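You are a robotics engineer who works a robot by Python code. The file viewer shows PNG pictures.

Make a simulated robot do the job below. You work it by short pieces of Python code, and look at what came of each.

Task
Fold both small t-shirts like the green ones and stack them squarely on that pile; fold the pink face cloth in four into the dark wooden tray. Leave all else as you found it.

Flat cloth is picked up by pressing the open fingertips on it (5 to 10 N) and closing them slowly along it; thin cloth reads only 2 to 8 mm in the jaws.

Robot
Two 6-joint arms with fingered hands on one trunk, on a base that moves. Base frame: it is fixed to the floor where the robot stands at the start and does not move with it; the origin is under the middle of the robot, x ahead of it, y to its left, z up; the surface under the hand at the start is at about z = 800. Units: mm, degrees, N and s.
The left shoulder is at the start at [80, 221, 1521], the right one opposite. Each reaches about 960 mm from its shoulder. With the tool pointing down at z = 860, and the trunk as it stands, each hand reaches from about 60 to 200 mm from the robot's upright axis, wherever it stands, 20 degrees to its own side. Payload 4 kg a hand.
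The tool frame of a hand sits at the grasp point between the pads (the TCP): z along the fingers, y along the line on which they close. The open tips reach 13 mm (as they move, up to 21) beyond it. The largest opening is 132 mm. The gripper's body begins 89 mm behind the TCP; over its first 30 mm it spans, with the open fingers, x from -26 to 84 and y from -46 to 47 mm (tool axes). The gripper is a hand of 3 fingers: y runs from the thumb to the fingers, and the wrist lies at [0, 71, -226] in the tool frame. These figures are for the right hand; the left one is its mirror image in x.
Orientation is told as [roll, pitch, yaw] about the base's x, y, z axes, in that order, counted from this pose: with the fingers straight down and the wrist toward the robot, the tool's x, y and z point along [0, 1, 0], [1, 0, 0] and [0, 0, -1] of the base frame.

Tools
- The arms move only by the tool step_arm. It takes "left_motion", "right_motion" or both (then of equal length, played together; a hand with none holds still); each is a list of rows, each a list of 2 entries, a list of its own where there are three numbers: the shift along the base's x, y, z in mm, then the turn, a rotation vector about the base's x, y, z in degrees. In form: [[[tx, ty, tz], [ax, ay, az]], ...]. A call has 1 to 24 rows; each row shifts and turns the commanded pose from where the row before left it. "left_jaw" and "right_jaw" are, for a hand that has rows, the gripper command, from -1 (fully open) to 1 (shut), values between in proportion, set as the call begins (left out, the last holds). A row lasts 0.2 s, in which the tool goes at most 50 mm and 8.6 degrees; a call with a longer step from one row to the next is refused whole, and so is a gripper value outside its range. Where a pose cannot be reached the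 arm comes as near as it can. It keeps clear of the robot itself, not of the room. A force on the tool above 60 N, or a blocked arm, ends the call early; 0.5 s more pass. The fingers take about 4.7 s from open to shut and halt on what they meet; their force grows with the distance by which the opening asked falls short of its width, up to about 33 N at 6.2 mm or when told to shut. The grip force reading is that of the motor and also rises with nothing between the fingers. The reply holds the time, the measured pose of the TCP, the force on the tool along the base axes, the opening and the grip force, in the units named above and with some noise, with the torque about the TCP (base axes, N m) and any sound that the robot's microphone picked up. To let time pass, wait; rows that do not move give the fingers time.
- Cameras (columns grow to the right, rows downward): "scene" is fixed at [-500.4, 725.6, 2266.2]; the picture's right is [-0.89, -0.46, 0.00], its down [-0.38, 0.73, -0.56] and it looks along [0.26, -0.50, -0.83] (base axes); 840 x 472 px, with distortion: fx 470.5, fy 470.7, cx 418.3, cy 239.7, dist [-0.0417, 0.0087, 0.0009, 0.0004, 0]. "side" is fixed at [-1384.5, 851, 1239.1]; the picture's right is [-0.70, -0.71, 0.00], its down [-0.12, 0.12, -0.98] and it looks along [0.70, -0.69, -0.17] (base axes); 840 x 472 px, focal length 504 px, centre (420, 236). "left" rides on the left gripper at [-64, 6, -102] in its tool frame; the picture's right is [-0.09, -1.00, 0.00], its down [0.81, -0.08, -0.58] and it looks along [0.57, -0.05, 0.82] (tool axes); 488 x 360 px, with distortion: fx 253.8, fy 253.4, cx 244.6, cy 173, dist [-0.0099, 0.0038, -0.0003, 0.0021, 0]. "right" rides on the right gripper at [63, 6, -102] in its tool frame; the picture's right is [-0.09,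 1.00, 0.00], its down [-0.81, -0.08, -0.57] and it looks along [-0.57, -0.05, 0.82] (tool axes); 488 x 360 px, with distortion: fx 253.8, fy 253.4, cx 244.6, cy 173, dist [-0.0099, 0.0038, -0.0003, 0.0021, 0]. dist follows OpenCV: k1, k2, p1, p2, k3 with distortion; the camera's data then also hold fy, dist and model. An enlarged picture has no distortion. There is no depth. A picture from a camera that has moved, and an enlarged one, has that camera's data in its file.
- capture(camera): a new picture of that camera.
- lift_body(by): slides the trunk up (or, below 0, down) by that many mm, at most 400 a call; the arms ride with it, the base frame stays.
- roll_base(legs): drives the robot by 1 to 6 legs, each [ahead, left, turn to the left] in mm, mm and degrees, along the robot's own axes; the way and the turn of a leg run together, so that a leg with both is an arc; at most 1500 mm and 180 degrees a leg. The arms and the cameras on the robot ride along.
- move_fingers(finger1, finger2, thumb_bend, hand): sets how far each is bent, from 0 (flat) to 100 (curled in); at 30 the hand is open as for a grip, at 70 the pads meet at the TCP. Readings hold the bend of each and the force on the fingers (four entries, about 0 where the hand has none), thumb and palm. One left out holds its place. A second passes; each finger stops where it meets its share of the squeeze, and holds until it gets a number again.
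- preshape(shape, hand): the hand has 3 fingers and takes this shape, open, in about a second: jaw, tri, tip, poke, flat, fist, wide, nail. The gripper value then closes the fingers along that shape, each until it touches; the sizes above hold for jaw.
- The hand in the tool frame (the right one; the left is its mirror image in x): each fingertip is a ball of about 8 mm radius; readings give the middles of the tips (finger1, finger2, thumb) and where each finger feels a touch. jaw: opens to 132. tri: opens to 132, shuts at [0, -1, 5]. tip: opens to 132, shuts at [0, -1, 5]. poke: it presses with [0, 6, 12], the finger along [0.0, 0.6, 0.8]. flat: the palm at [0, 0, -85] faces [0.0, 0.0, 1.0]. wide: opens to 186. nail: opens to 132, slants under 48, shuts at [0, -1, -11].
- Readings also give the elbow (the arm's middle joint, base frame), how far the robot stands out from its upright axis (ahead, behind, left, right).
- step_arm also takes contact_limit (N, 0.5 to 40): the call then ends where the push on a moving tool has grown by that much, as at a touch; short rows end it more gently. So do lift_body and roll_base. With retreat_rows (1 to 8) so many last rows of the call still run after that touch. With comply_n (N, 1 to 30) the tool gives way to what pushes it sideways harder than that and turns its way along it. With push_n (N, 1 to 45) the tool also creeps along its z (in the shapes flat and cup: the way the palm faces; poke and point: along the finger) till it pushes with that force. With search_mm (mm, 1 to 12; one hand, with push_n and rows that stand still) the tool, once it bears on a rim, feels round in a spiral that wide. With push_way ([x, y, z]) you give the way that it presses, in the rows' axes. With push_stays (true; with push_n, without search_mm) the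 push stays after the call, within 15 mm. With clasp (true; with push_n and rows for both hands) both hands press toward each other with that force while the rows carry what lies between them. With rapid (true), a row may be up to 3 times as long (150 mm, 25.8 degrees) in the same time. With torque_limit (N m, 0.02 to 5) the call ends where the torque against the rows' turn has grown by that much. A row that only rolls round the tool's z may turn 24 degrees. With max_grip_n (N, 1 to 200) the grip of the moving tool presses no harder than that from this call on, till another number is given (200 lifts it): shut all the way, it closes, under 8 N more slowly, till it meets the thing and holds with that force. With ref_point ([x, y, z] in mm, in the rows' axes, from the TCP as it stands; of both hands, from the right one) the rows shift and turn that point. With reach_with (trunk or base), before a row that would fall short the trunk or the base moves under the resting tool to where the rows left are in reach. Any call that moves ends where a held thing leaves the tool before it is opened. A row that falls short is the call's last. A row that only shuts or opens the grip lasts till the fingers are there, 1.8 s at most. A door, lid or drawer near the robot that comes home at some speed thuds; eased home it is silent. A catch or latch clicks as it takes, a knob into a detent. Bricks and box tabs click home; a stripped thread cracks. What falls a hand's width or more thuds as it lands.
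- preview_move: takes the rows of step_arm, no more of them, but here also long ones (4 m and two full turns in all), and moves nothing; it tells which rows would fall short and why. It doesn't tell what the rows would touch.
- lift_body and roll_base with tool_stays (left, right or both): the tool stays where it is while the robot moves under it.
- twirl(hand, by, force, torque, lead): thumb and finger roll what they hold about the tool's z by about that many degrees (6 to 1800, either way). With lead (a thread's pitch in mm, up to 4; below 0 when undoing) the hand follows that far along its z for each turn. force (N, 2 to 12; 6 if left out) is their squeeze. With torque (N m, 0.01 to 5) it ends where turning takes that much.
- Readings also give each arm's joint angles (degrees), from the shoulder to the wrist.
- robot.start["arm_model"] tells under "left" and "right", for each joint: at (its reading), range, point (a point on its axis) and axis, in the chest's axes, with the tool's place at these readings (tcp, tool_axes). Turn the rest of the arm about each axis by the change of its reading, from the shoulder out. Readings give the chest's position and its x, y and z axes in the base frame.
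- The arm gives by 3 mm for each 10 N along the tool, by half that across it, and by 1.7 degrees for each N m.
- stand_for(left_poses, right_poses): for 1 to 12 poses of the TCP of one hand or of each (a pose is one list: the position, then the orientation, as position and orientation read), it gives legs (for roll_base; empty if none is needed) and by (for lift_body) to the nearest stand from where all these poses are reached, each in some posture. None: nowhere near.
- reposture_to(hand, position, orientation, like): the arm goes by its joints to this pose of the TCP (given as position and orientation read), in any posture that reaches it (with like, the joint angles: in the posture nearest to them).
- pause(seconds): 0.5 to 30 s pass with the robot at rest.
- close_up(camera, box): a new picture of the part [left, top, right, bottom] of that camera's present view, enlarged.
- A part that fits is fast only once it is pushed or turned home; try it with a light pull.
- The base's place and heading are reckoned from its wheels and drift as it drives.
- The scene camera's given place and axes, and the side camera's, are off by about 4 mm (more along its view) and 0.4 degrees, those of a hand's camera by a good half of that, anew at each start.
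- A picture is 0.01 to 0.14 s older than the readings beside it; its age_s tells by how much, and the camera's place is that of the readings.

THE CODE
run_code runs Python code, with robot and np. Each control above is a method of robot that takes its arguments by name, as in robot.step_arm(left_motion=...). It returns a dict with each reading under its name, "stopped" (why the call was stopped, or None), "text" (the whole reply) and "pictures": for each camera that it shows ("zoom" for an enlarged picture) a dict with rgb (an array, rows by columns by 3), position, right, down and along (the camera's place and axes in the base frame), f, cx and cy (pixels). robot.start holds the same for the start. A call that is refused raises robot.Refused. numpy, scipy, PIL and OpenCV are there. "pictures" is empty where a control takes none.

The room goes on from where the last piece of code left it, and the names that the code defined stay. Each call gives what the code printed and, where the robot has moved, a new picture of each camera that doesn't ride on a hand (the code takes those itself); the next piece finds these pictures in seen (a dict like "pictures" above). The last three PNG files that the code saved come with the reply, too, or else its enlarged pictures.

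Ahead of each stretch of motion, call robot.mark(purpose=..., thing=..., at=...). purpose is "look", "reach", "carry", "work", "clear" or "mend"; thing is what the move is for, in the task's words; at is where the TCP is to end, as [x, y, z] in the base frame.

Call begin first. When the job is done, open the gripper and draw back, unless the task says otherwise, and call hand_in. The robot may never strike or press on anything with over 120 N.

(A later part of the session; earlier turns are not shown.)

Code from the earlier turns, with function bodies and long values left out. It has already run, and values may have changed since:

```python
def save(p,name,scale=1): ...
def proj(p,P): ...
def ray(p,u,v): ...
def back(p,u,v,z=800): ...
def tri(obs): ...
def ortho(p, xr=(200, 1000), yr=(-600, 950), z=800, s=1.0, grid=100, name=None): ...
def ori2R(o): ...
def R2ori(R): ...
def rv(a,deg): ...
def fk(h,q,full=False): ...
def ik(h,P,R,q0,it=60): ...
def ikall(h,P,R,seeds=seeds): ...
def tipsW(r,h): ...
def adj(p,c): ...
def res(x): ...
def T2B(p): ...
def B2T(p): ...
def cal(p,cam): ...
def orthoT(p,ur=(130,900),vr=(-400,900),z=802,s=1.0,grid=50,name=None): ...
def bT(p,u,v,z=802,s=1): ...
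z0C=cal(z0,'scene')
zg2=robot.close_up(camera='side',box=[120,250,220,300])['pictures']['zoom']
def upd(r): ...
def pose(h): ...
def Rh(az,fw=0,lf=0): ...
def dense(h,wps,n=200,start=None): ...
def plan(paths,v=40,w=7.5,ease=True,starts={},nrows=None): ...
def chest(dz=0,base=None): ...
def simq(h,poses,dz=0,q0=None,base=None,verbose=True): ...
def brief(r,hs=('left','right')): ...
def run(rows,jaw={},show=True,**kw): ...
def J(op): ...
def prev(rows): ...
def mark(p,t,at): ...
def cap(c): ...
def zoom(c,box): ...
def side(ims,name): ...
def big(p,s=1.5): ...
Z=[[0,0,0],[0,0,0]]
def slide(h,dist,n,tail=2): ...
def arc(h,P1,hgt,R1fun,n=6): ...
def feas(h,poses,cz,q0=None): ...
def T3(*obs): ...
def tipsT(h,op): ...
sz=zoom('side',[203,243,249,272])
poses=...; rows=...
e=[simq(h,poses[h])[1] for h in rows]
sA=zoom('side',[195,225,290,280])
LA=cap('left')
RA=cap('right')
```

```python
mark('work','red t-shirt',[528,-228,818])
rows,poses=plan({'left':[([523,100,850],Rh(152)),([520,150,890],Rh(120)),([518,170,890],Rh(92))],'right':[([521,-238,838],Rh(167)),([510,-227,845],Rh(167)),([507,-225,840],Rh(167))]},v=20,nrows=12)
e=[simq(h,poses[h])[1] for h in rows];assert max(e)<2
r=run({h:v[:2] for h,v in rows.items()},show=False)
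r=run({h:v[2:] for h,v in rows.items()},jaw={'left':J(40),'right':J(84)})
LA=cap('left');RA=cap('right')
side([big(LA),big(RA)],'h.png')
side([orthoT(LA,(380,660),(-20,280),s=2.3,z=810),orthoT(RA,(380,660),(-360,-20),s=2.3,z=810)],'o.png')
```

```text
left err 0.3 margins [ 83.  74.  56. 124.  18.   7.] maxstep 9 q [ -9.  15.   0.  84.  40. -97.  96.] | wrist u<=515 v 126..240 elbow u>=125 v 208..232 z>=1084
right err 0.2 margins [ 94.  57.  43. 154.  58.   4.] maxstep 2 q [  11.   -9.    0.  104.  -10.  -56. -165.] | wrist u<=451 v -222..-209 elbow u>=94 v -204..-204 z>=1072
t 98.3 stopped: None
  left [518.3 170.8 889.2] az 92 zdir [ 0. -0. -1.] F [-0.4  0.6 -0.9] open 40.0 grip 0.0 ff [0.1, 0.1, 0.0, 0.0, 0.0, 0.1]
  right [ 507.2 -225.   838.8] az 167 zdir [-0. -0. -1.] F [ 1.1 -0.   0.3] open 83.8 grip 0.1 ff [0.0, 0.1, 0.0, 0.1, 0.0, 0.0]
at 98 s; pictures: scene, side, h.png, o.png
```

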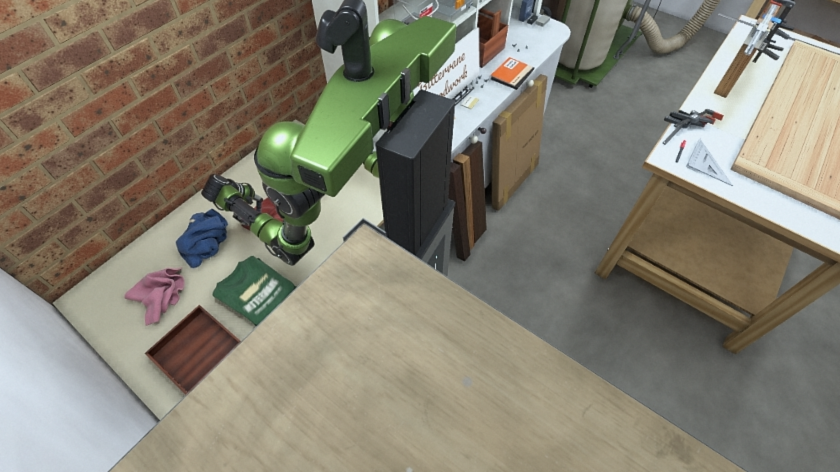

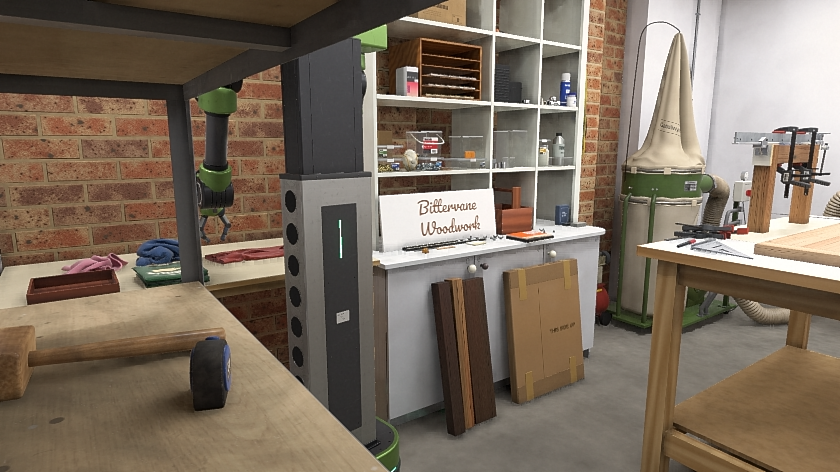

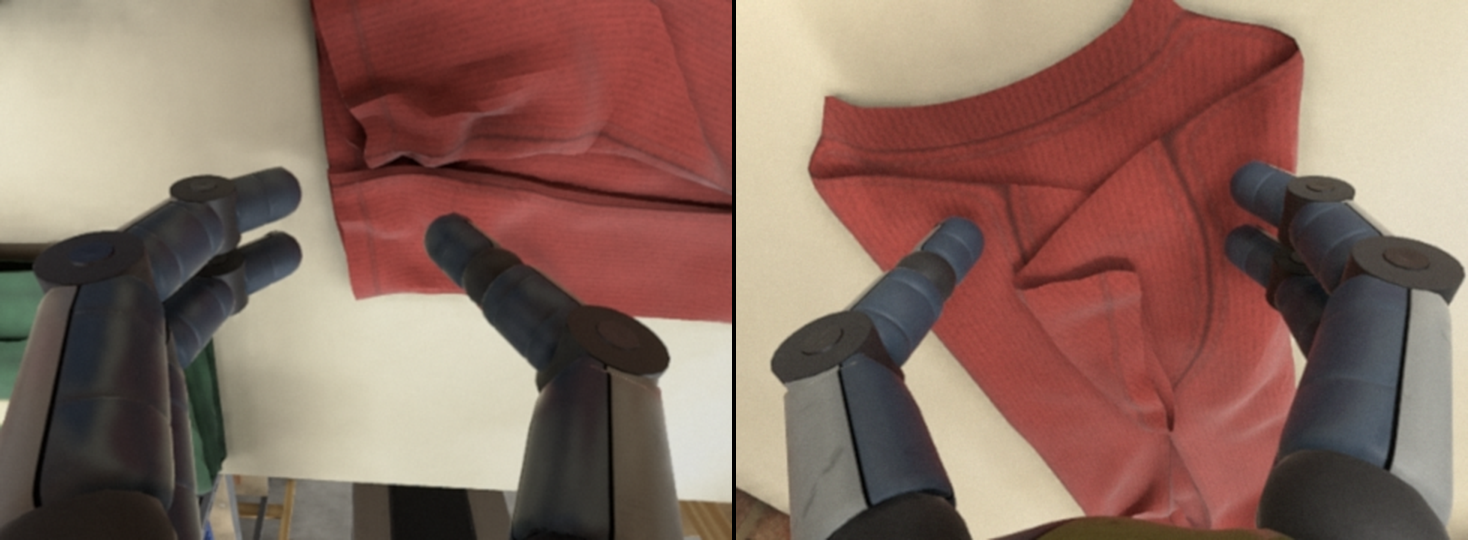

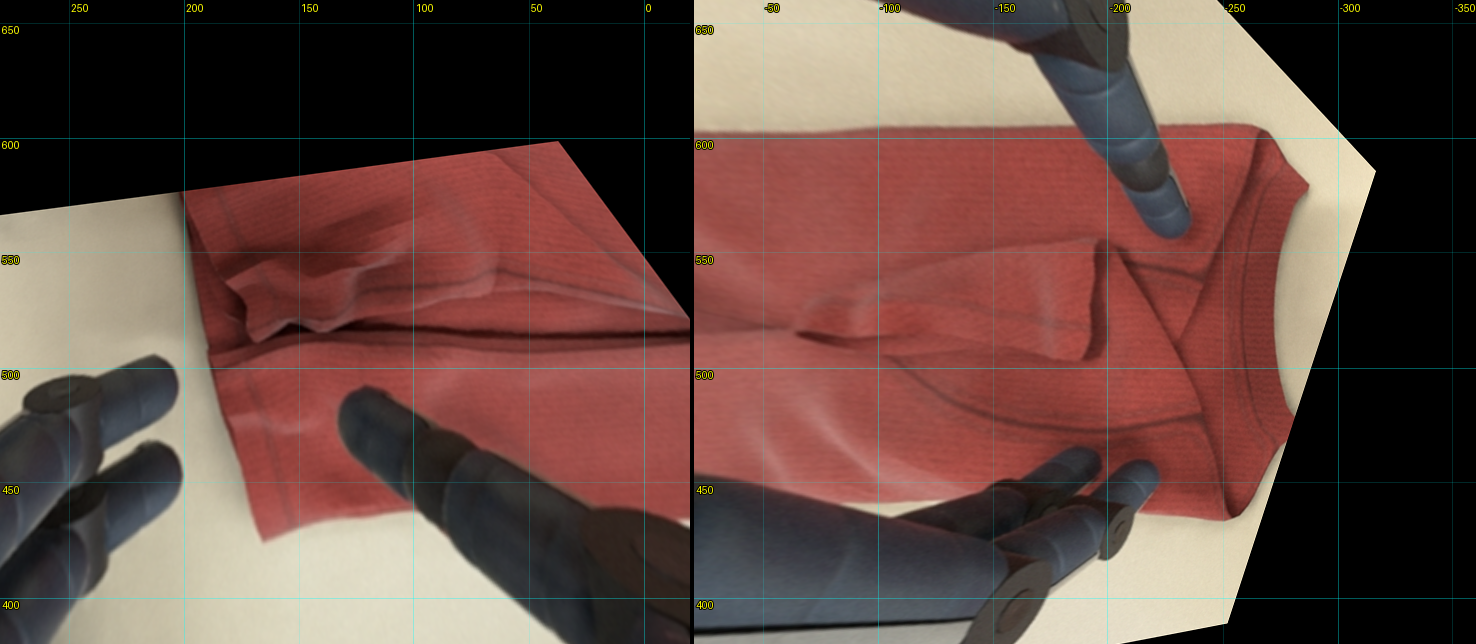

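```python
rows,poses=plan({'right':[([507,-225,821],Rh(167))]},v=12)
r=run(rows,show=False)
r=run({'right':[Z]*5},push_n=5)
r=run({'right':slide('right',-20,8,1)},jaw={'right':J(128)},push_n=5)
RA=cap('right')
side([big(RA),orthoT(RA,(380,660),(-360,-20),s=2,z=810)],'o.png')
```

```text
t 101.0 stopped: None
  right [ 507.4 -225.3  818.2] az 167 zdir [ 0.  0. -1.] F [1.1 0.2 2.9] open 84.0 grip 0.1 ff [0.0, 0.0, 0.0, 0.0, 0.1, 0.0]
t 103.6 stopped: None
  right [ 527.2 -229.7  818.6] az 167 zdir [ 0.  0. -1.] F [0.2 0.3 1.9] open 115.2 grip 1.1 ff [0.0, 0.0, 0.0, 0.1, 0.1, 0.1]
at 104 s; pictures: scene, side, o.png
```

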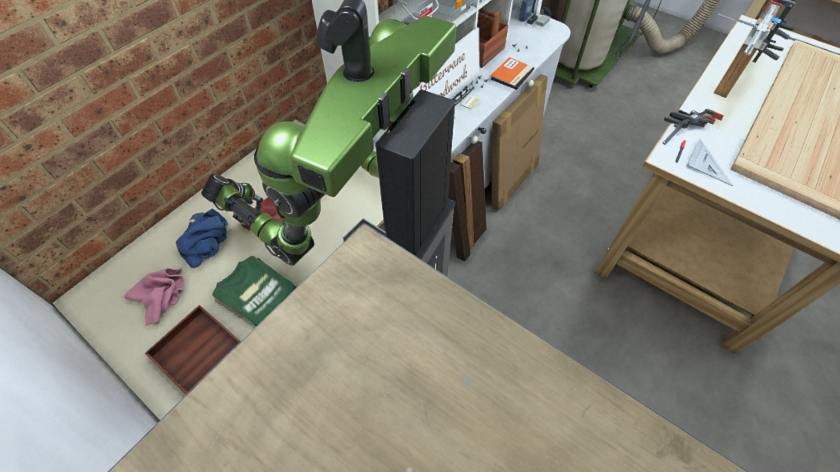

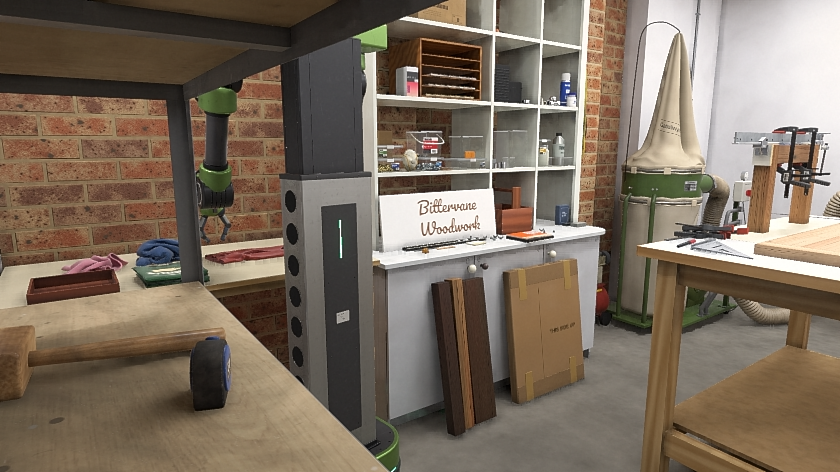

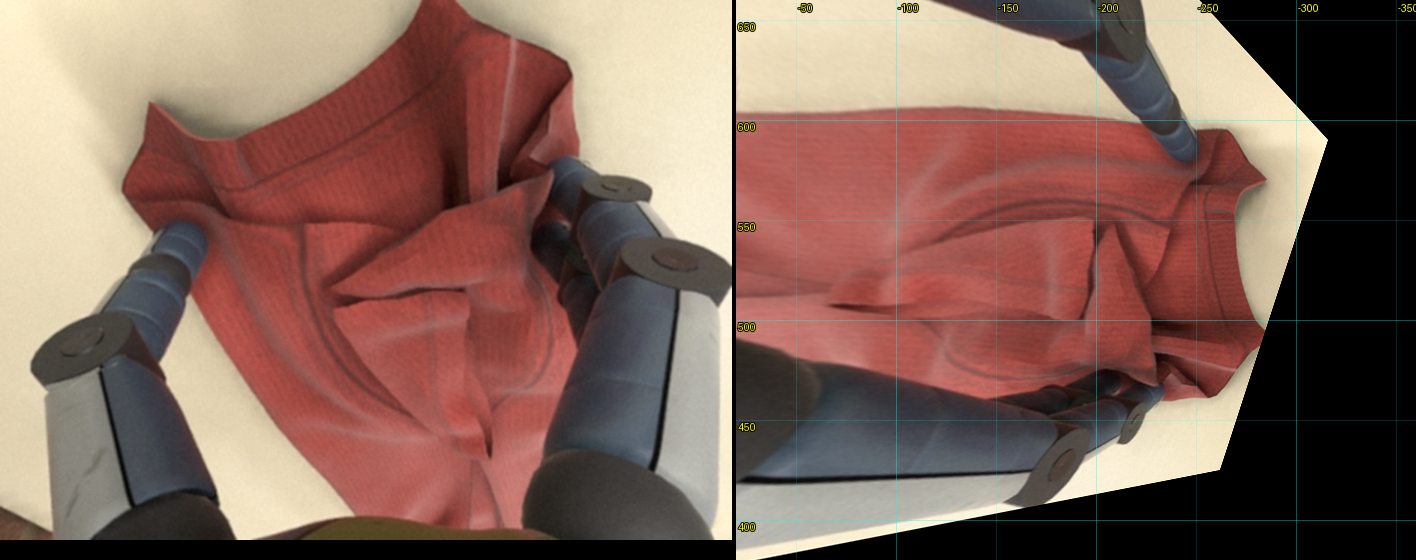

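```python
print(r['right_fingertips'],r['right_bend'])
mark('clear','red t-shirt',[520,-232,900])
rows,poses=plan({'right':[([527,-230,845],Rh(167)),([520,-232,900],Rh(165))]},v=20)
r=run(rows,jaw={'right':J(115)})
RA=cap('right')
side([big(RA),orthoT(RA,(380,660),(-360,-20),s=2,z=810)],'o.png')
```

```text
[[11.8, 63.8, 6.0], [-12.3, 64.4, 6.4], [-0.5, -64.7, 4.1]] [36.0, 36.0, 35.0]
t 105.6 stopped: None
  right [ 520.  -232.   899.4] az 165 zdir [ 0.   -0.01 -1.  ] F [ 0.1 -0.1  0. ] open 115.0 grip 0.1 ff [0.0, 0.0, 0.0, 0.0, 0.0, 0.0]
at 106 s; pictures: scene, side, o.png
```

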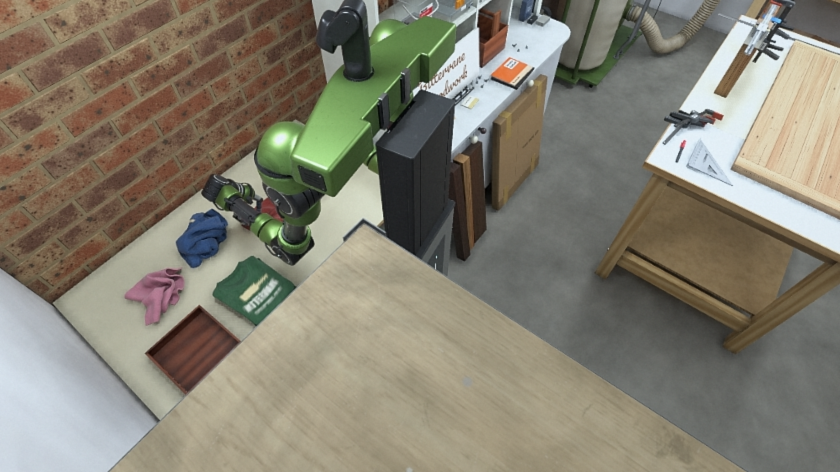

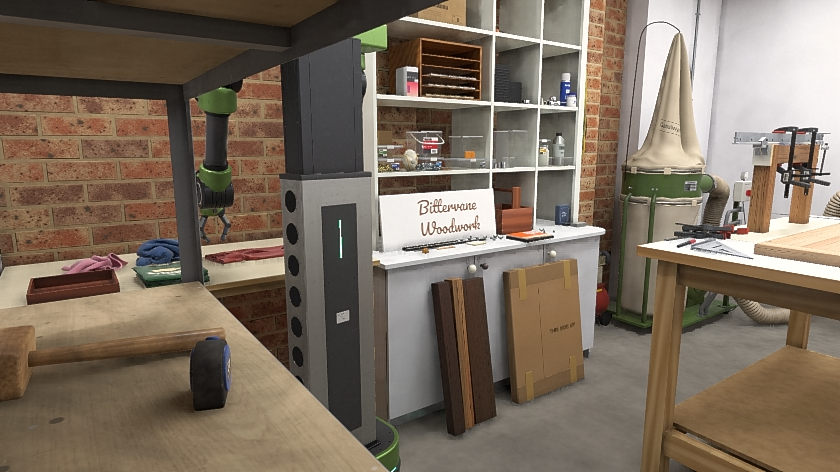

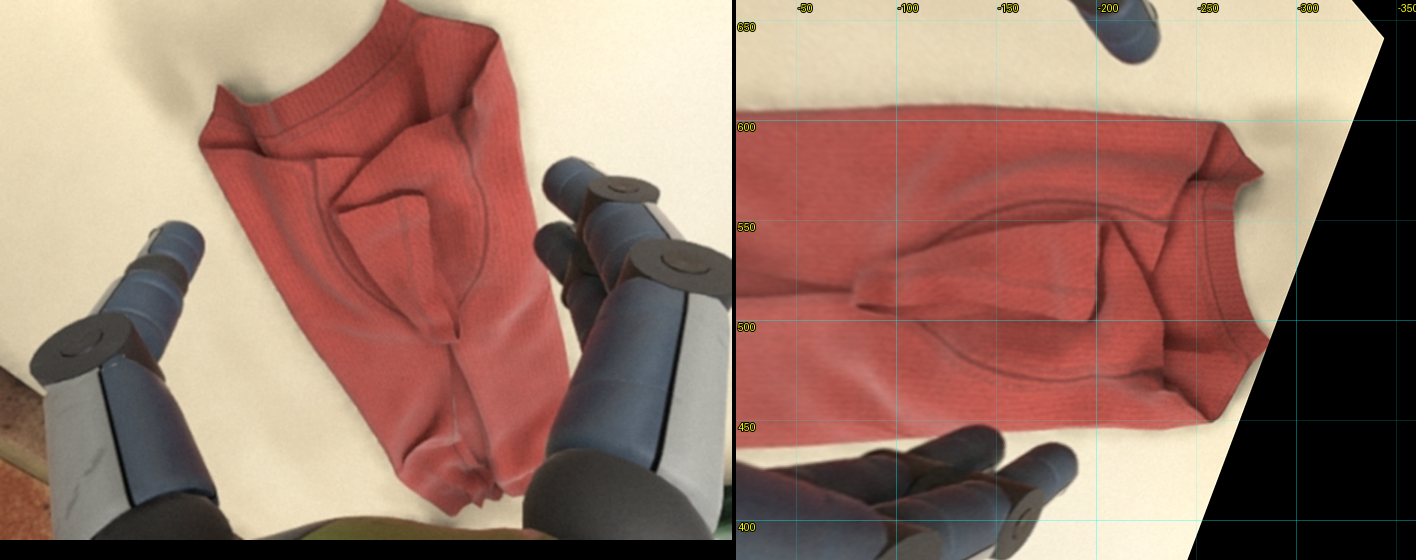

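```python
mark('mend','red t-shirt',[526,-240,821])
rows,poses=plan({'right':[([526,-240,850],Rh(168)),([526,-240,821],Rh(168))]},v=20)
e=[simq(h,poses[h])[1] for h in rows];assert max(e)<2
r=run({'right':rows['right']+[Z]},jaw={'right':J(108)})
RA=cap('right')
r=run({'right':[Z]*6},jaw={'right':-1})
RB=cap('right')
side([big(RA),big(RB)],'h.png')
side([orthoT(RA,(380,660),(-360,-20),s=2,z=810),orthoT(RB,(380,660),(-360,-20),s=2,z=810)],'o.png')
```

```text
right err 0.2 margins [ 94.  60.  37. 155.  51.   2.] maxstep 3 q [  13.   -6.    0.   98.   -7.  -52. -169.] | wrist u<=456 v -225..-215 elbow u>=111 v -204..-204 z>=1072
t 107.3 stopped: None
  right [ 526.  -240.3  821.1] az 168 zdir [-0.    0.01 -1.  ] F [ 0.4 -0.   0.7] open 107.5 grip 0.0 ff [0.0, 0.1, 0.0, 0.1, 0.0, 0.1]
t 109.2 stopped: None
  right [ 525.6 -240.3  821.3] az 168 zdir [-0.    0.01 -1.  ] F [ 0.3 -0.1  0.3] open 131.4 grip 0.0 ff [0.0, 0.0, 0.1, 0.0, 0.0, 0.0]
at 109 s; pictures: scene, side, h.png, o.png
```

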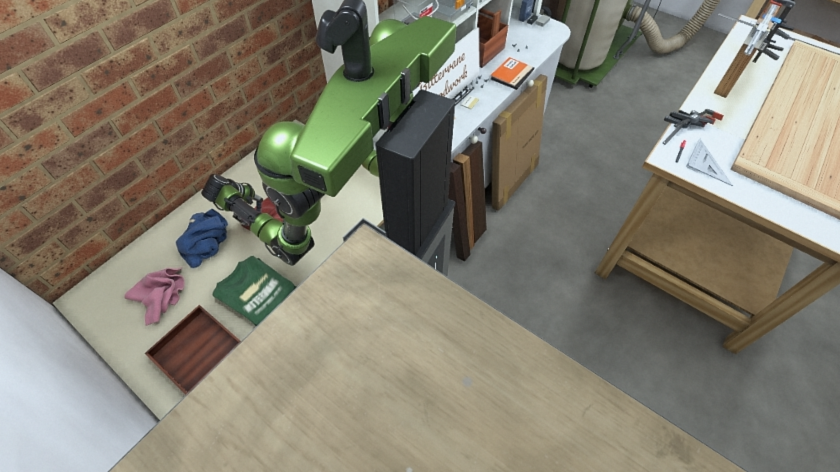

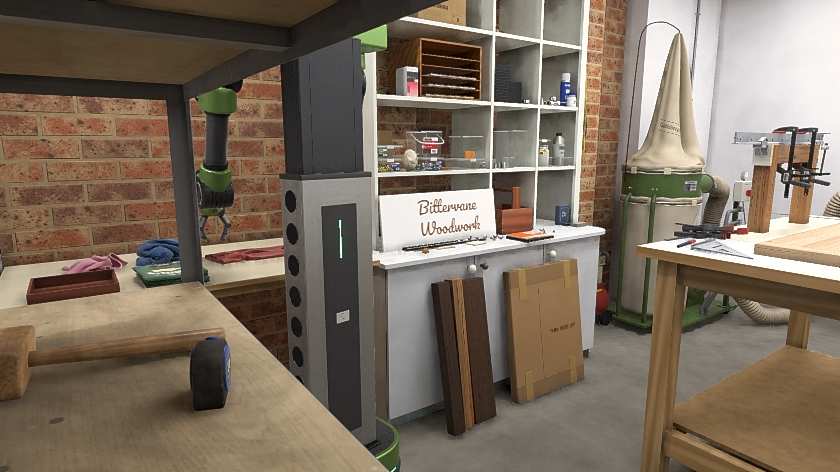

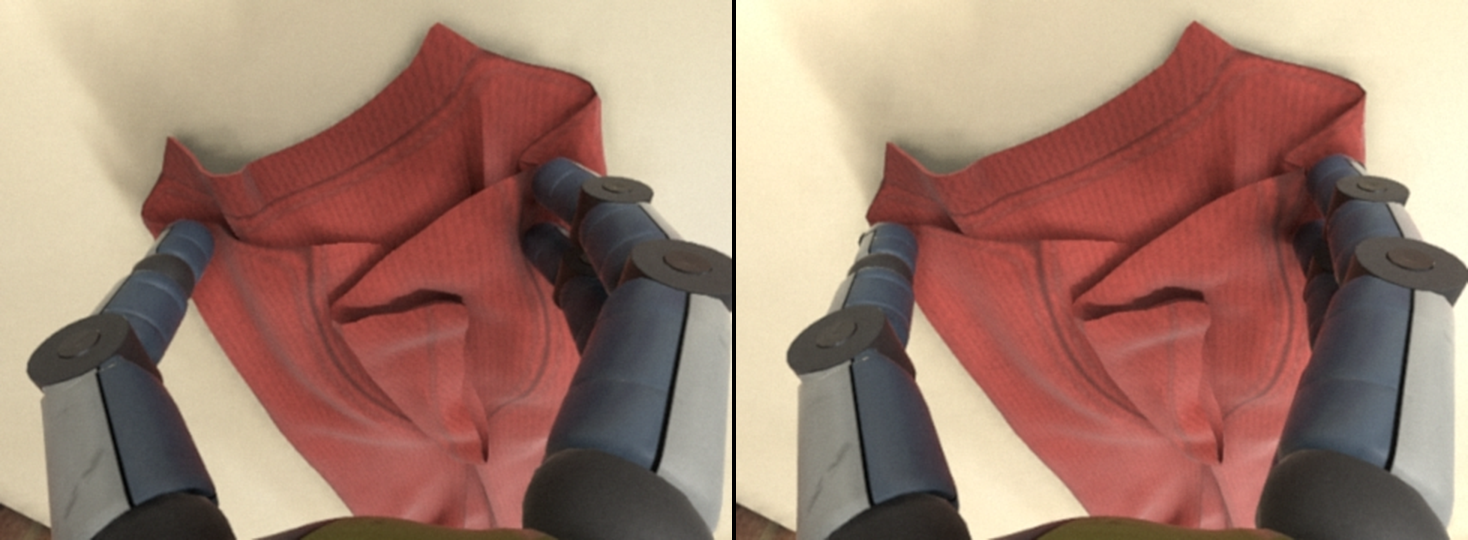

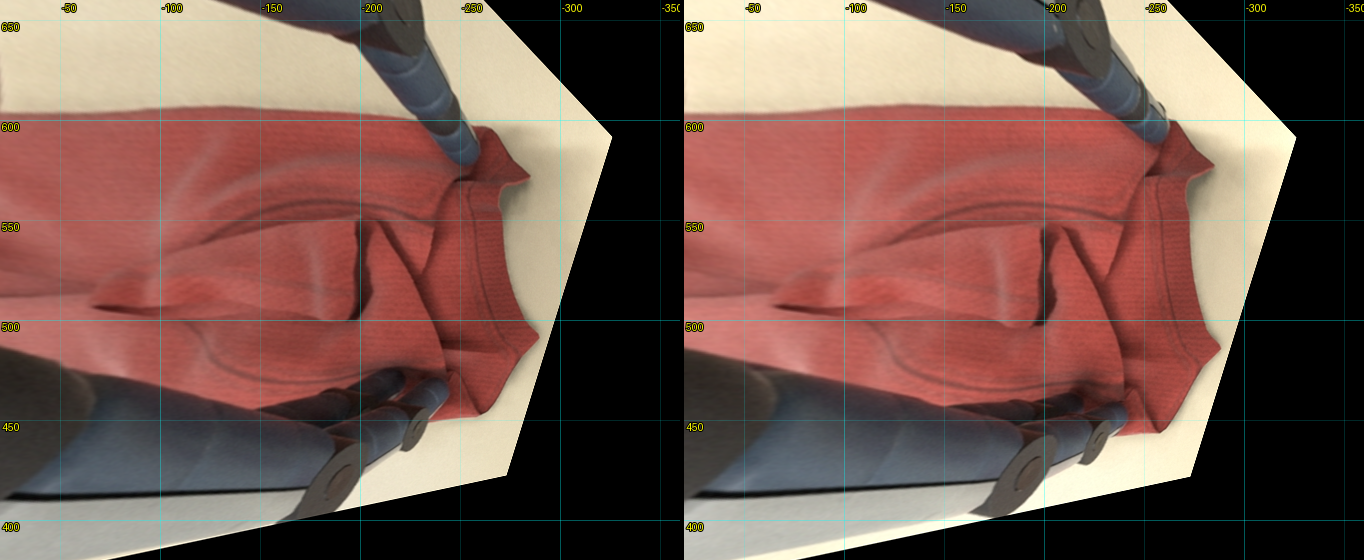

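```python
g2=cal(zg2,'side')
def onv(p,u,v,s,vv):
    d=B2T(ray(p,(u+.5)/s-.5,(v+.5)/s-.5));o=B2T(p['position']);return (o+d*(vv-o[1])/d[1]).round(1)
print('top shirt near-left',onv(g2,328,445,1.5,451),'near-right',onv(g2,1113,320,1.5,263),'bottom near-right',onv(g2,1135,428,1.5,262),'far-left shoulder',onv(g2,141,273,1.5,468))
print('near-left top',onv(g2,325,415,1.5,451),'near right top',onv(g2,1110,290,1.5,264))
print('shoulder',T3((g2,141,273,1.5),(z0C,387,249,1)))
zg3=zoom('scene',[205,250,305,330]);save(zg3,'a.png',1.5)
```

```text
top shirt near-left [151.4 451.  841.2] near-right [214.7 263.  831.2] bottom near-right [202.7 262.  804.6] far-left shoulder [410.9 468.  832.9]
near-left top [151.3 451.  848.6] near right top [210.3 264.  840.3]
shoulder (array([438. , 456.4, 827.9]), [[27.0, -4.9], [-3.8, 3.3]])
at 109 s; pictures: a.png
```

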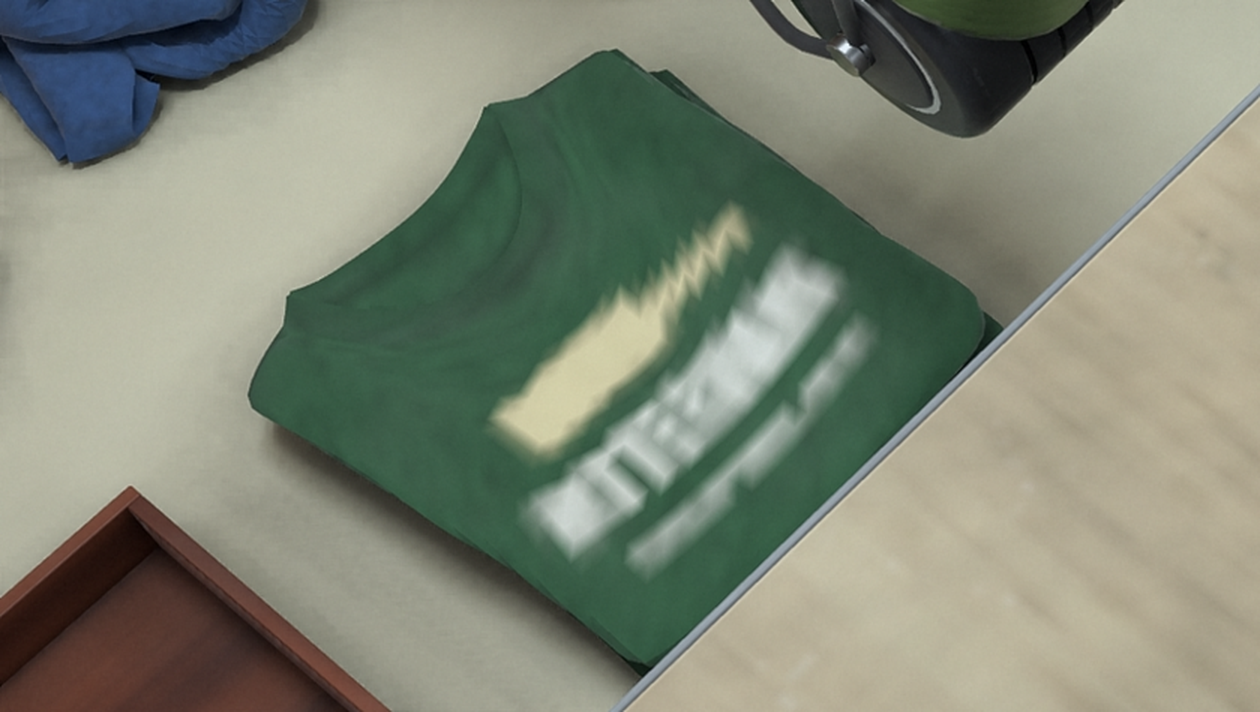

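```python
mark('clear','red t-shirt',[370,-310,1000])
rows,poses=plan({'right':[([515,-245,880],Rh(165)),([370,-310,1000],Rh(135,5))],'left':[([516,165,890],Rh(96)),([513,158,890],Rh(100))]},v=40)
e=[simq(h,poses[h])[1] for h in rows];assert max(e)<2
# check the fold path with the trunk 60 lower
st_={'left':(np.array([515,143,818.]),Rh(100))}
fp=[([516,125,865],Rh(99)),([519,60,925],Rh(96)),([522,-25,955],Rh(93)),([524,-110,935],Rh(90)),([525,-175,887],Rh(90)),([525,-215,842],Rh(90))]
r2,p2=plan({'left':fp},starts=st_,v=30);simq('left',p2['left'],dz=-60)
r=run(rows,jaw={'left':J(36),'right':J(60)})
mark('reach','red t-shirt',[513,158,820])
r=upd(robot.lift_body(by=-60));brief(r)
LA=cap('left');RA=cap('right')
side([big(LA),big(RA)],'h.png')
side([orthoT(LA,(430,600),(70,240),s=3.5,z=808),orthoT(RA,(380,660),(-360,20),s=2,z=810)],'o.png')
```

```text
right err 0.0 margins [ 80.  41.   4. 146.  37.   3.] maxstep 7 q [  27.  -25.    0.  143.  -17.  -77. -153.] | wrist u<=454 v -260..-226 elbow u>=-6 v -204..-168 z>=1072
left err 0.2 margins [ 97.  79.  60. 124.  19.  68.] maxstep 2 q [-10.  13.   0.  87.  39. -91. 104.] | wrist u<=512 v 227..239 elbow u>=157 v 229..232 z>=1092
left err 0.1 margins [ 59.  79.  42. 125.  18.  47.] maxstep 9 q [-48.  41.   0.  44.  35. -63. 118.] | wrist u<=524 v -144..208 elbow u>=160 v 61..224 z>=1033
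t 111.8 stopped: None
  right [ 389.6 -301.2  993.7] az 138 zdir [ 0.08 -0.   -1.  ] F [0.7 0.  0.3] open 59.4 grip 0.1 ff [0.0, 0.0, 0.1, 0.1, 0.0, 0.0]
  left [512.8 157.2 889.9] az 99 zdir [-0.01  0.   -1.  ] F [-0.1  0.7 -1.2] open 35.7 grip 0.1 ff [0.0, 0.1, 0.0, 0.0, 0.0, 0.0]
  ! right hand out of reach, approached as far as the arm can: row 8 (row 8: the arm would meet the robot's body; short by 22.0 mm and 3.0 degrees)
t 113.2 stopped: None
  left [512.1 157.7 830.4] az 99 zdir [-0.01  0.   -1.  ] F [-0.3  0.5 -1.3] open 35.7 grip 0.0 ff [0.0, 0.0, 0.0, 0.1, 0.0, 0.1]
  right [ 390.  -301.1  933.9] az 138 zdir [ 0.08 -0.   -1.  ] F [1.  0.2 0.5] open 59.5 grip 0.0 ff [0.0, 0.1, 0.1, 0.1, 0.0, 0.0]
at 113 s; pictures: scene, side, h.png, o.png
```

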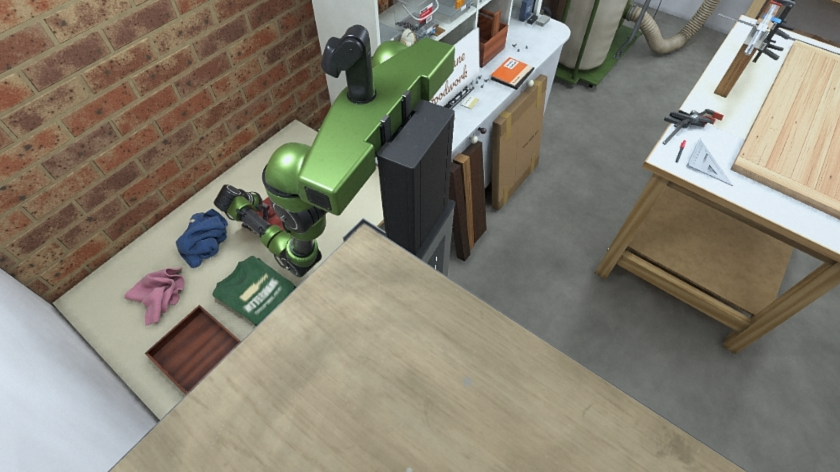

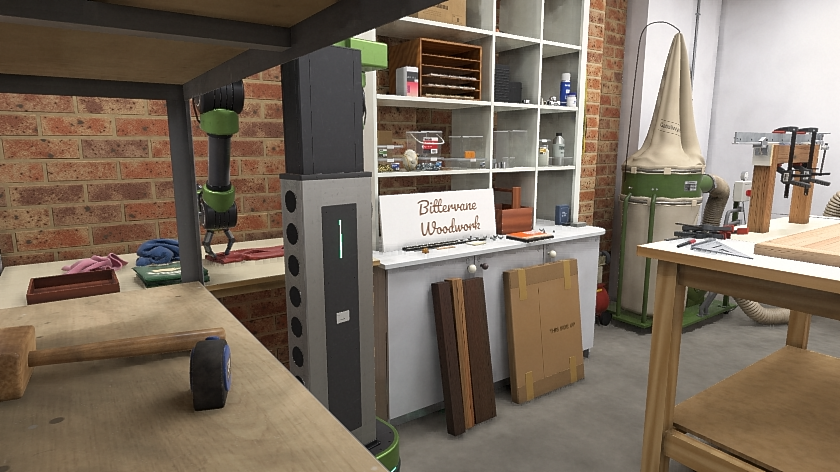

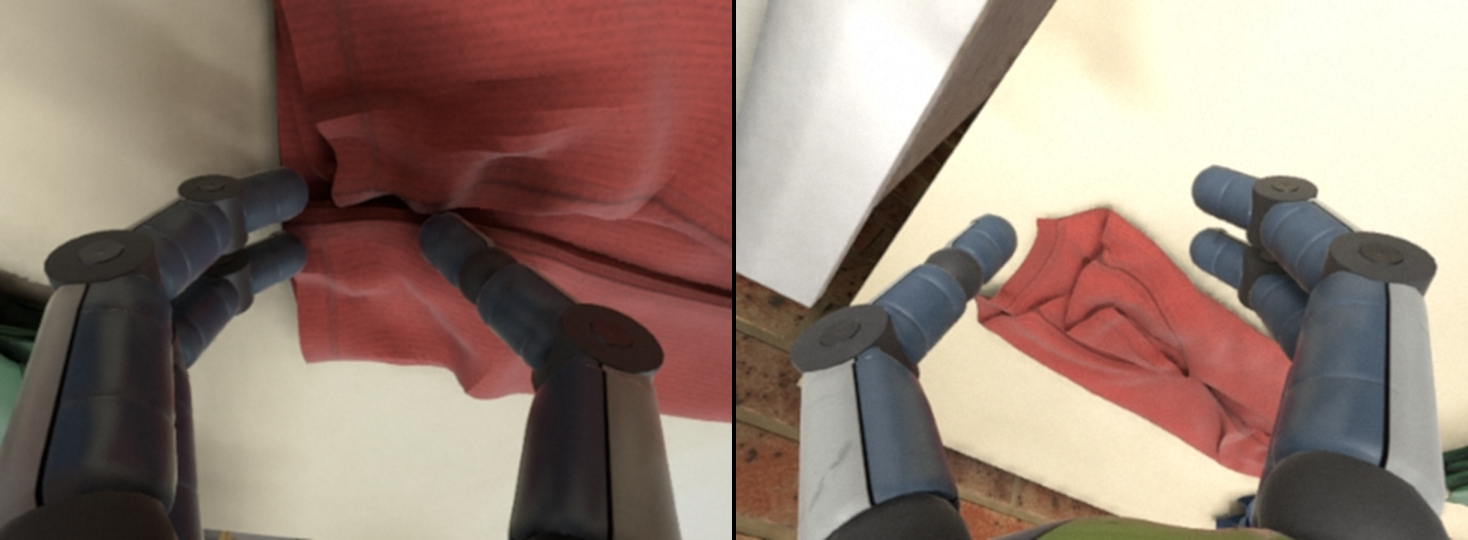

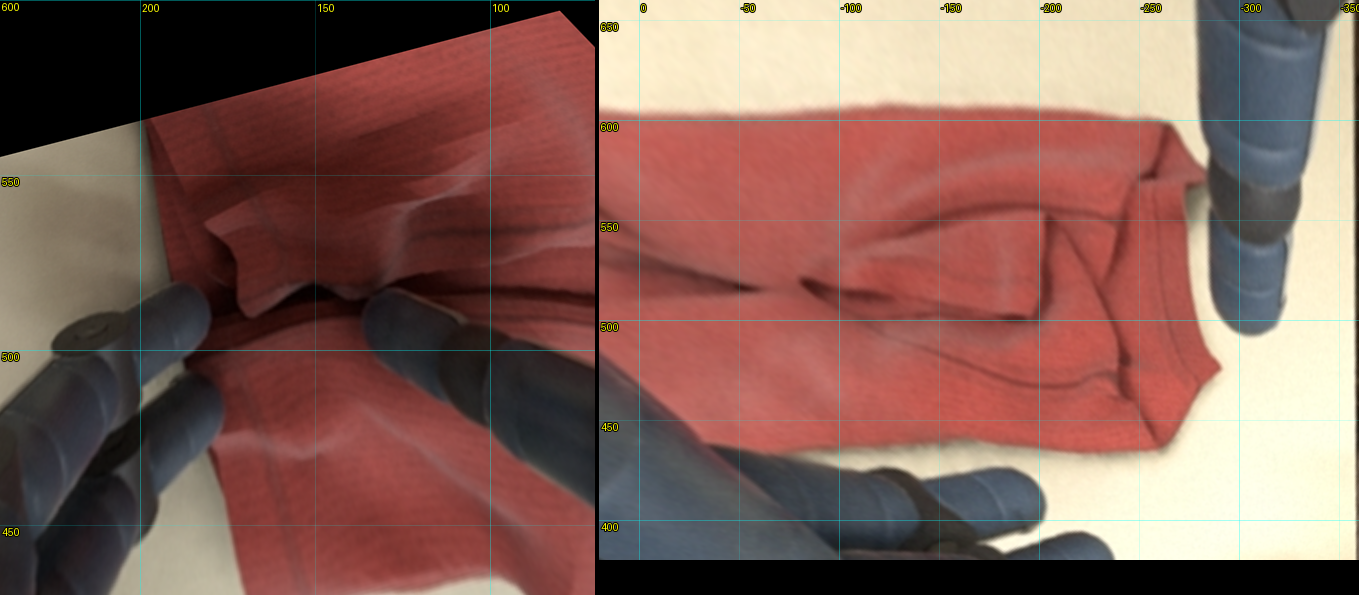

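```python
rows,poses=plan({'left':[([513,157,820],Rh(100))]},v=12)
r=run(rows,show=False)
r=run({'left':[Z]*5},push_n=7)
r=run({'left':slide('left',-10,6,5)},jaw={'left':1},push_n=7)
LA=cap('left')
mark('work','red t-shirt',[525,-215,842])
rows,poses=plan({'left':[([516,128,862],Rh(99))]},v=18)
r=run(rows)
LB=cap('left')
side([big(LA),big(LB)],'h.png');save(zoom('side',[195,225,290,280]),'s.png',1.3)
```

```text
t 115.9 stopped: None
  left [514.8 156.7 816.9] az 100 zdir [ 0.    0.01 -1.  ] F [-2.   1.5  7.7] open 36.1 grip 0.0 ff [0.0, 0.0, 0.0, 0.0, 0.0, 0.0]
t 118.3 stopped: None
  left [517.4 146.3 815.5] az 100 zdir [ 0. -0. -1.] F [-0.3  1.8  4.9] open 3.8 grip 33.5 ff [0.0, 0.0, 0.0, 0.0, 0.0, 0.0]
t 119.7 stopped: None
  left [514.9 128.6 858.6] az 99 zdir [-0.  0. -1.] F [-0.3  0.8 -1.7] open 3.8 grip 33.2 ff [0.0, 0.1, 0.0, 0.0, 0.1, 0.0]
at 120 s; pictures: scene, side, h.png, s.png
```

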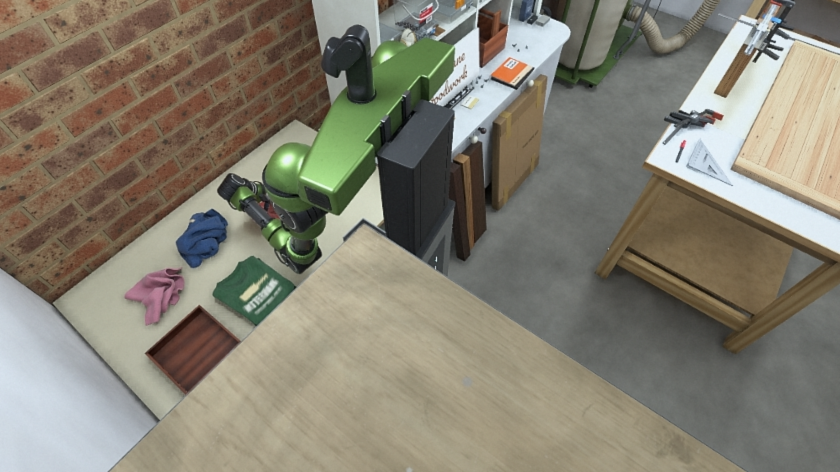

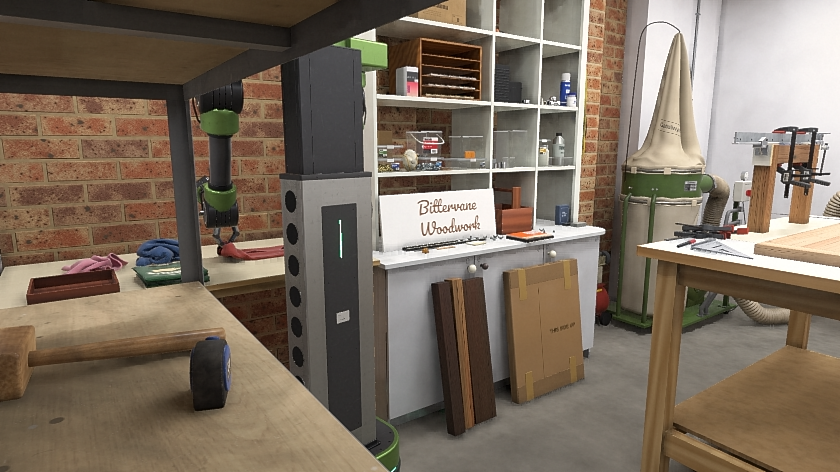

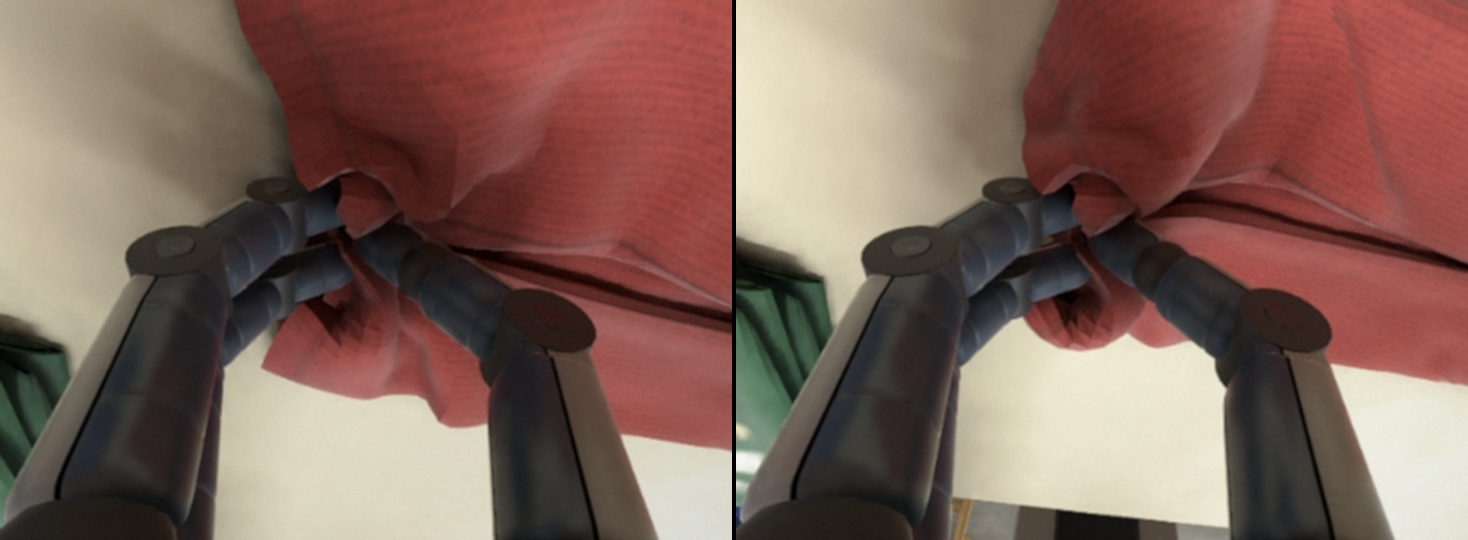

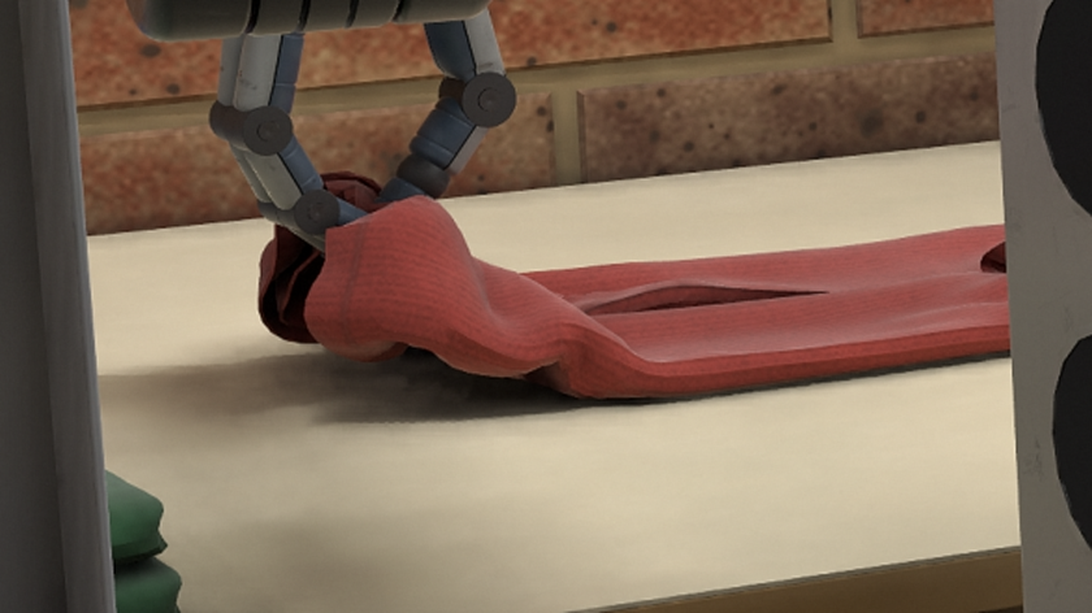

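```python
fp=[([518,60,922],Rh(96)),([520,-25,955],Rh(93))]
rows,poses=plan({'left':fp},v=30);r=run(rows)
sA=zoom('side',[195,205,290,280]);RA=cap('right');LA=cap('left')
fp=[([521,-110,935],Rh(90)),([521,-170,893],Rh(90)),([521,-200,862],Rh(90))]
rows,poses=plan({'left':fp},v=30);assert simq('left',poses['left'])[1]<2
r=run(rows)
sB=zoom('side',[195,205,290,280]);RB=cap('right');LB=cap('left')
side([sA,sB],'s.png');side([LA,RA,LB,RB],'h.png')
side([orthoT(RB,(380,660),(-360,40),s=2,z=812),orthoT(LB,(380,660),(-360,40),s=2,z=812)],'o.png')
```

```text
t 125.2 stopped: None
  left [520.5 -25.8 955.3] az 93 zdir [ 0.   -0.01 -1.  ] F [-0.6  0.8 -1.3] open 3.8 grip 33.3 ff [0.0, 0.0, 0.1, 0.0, 0.0, 0.0]
left err 0.3 margins [ 60.  86.  52. 128.  21.  47.] maxstep 7 q [-47.  38.   0.  54.  34. -69. 121.] | wrist u<=520 v -129..30 elbow u>=216 v 75..155 z>=1066
t 127.6 stopped: None
  left [ 520.4 -199.5  862.2] az 90 zdir [-0.01  0.01 -1.  ] F [ 0.   1.  -0.5] open 3.8 grip 33.1 ff [0.1, 0.0, 0.0, 0.0, 0.0, 0.1]
at 128 s; pictures: scene, side, s.png, h.png, o.png
```

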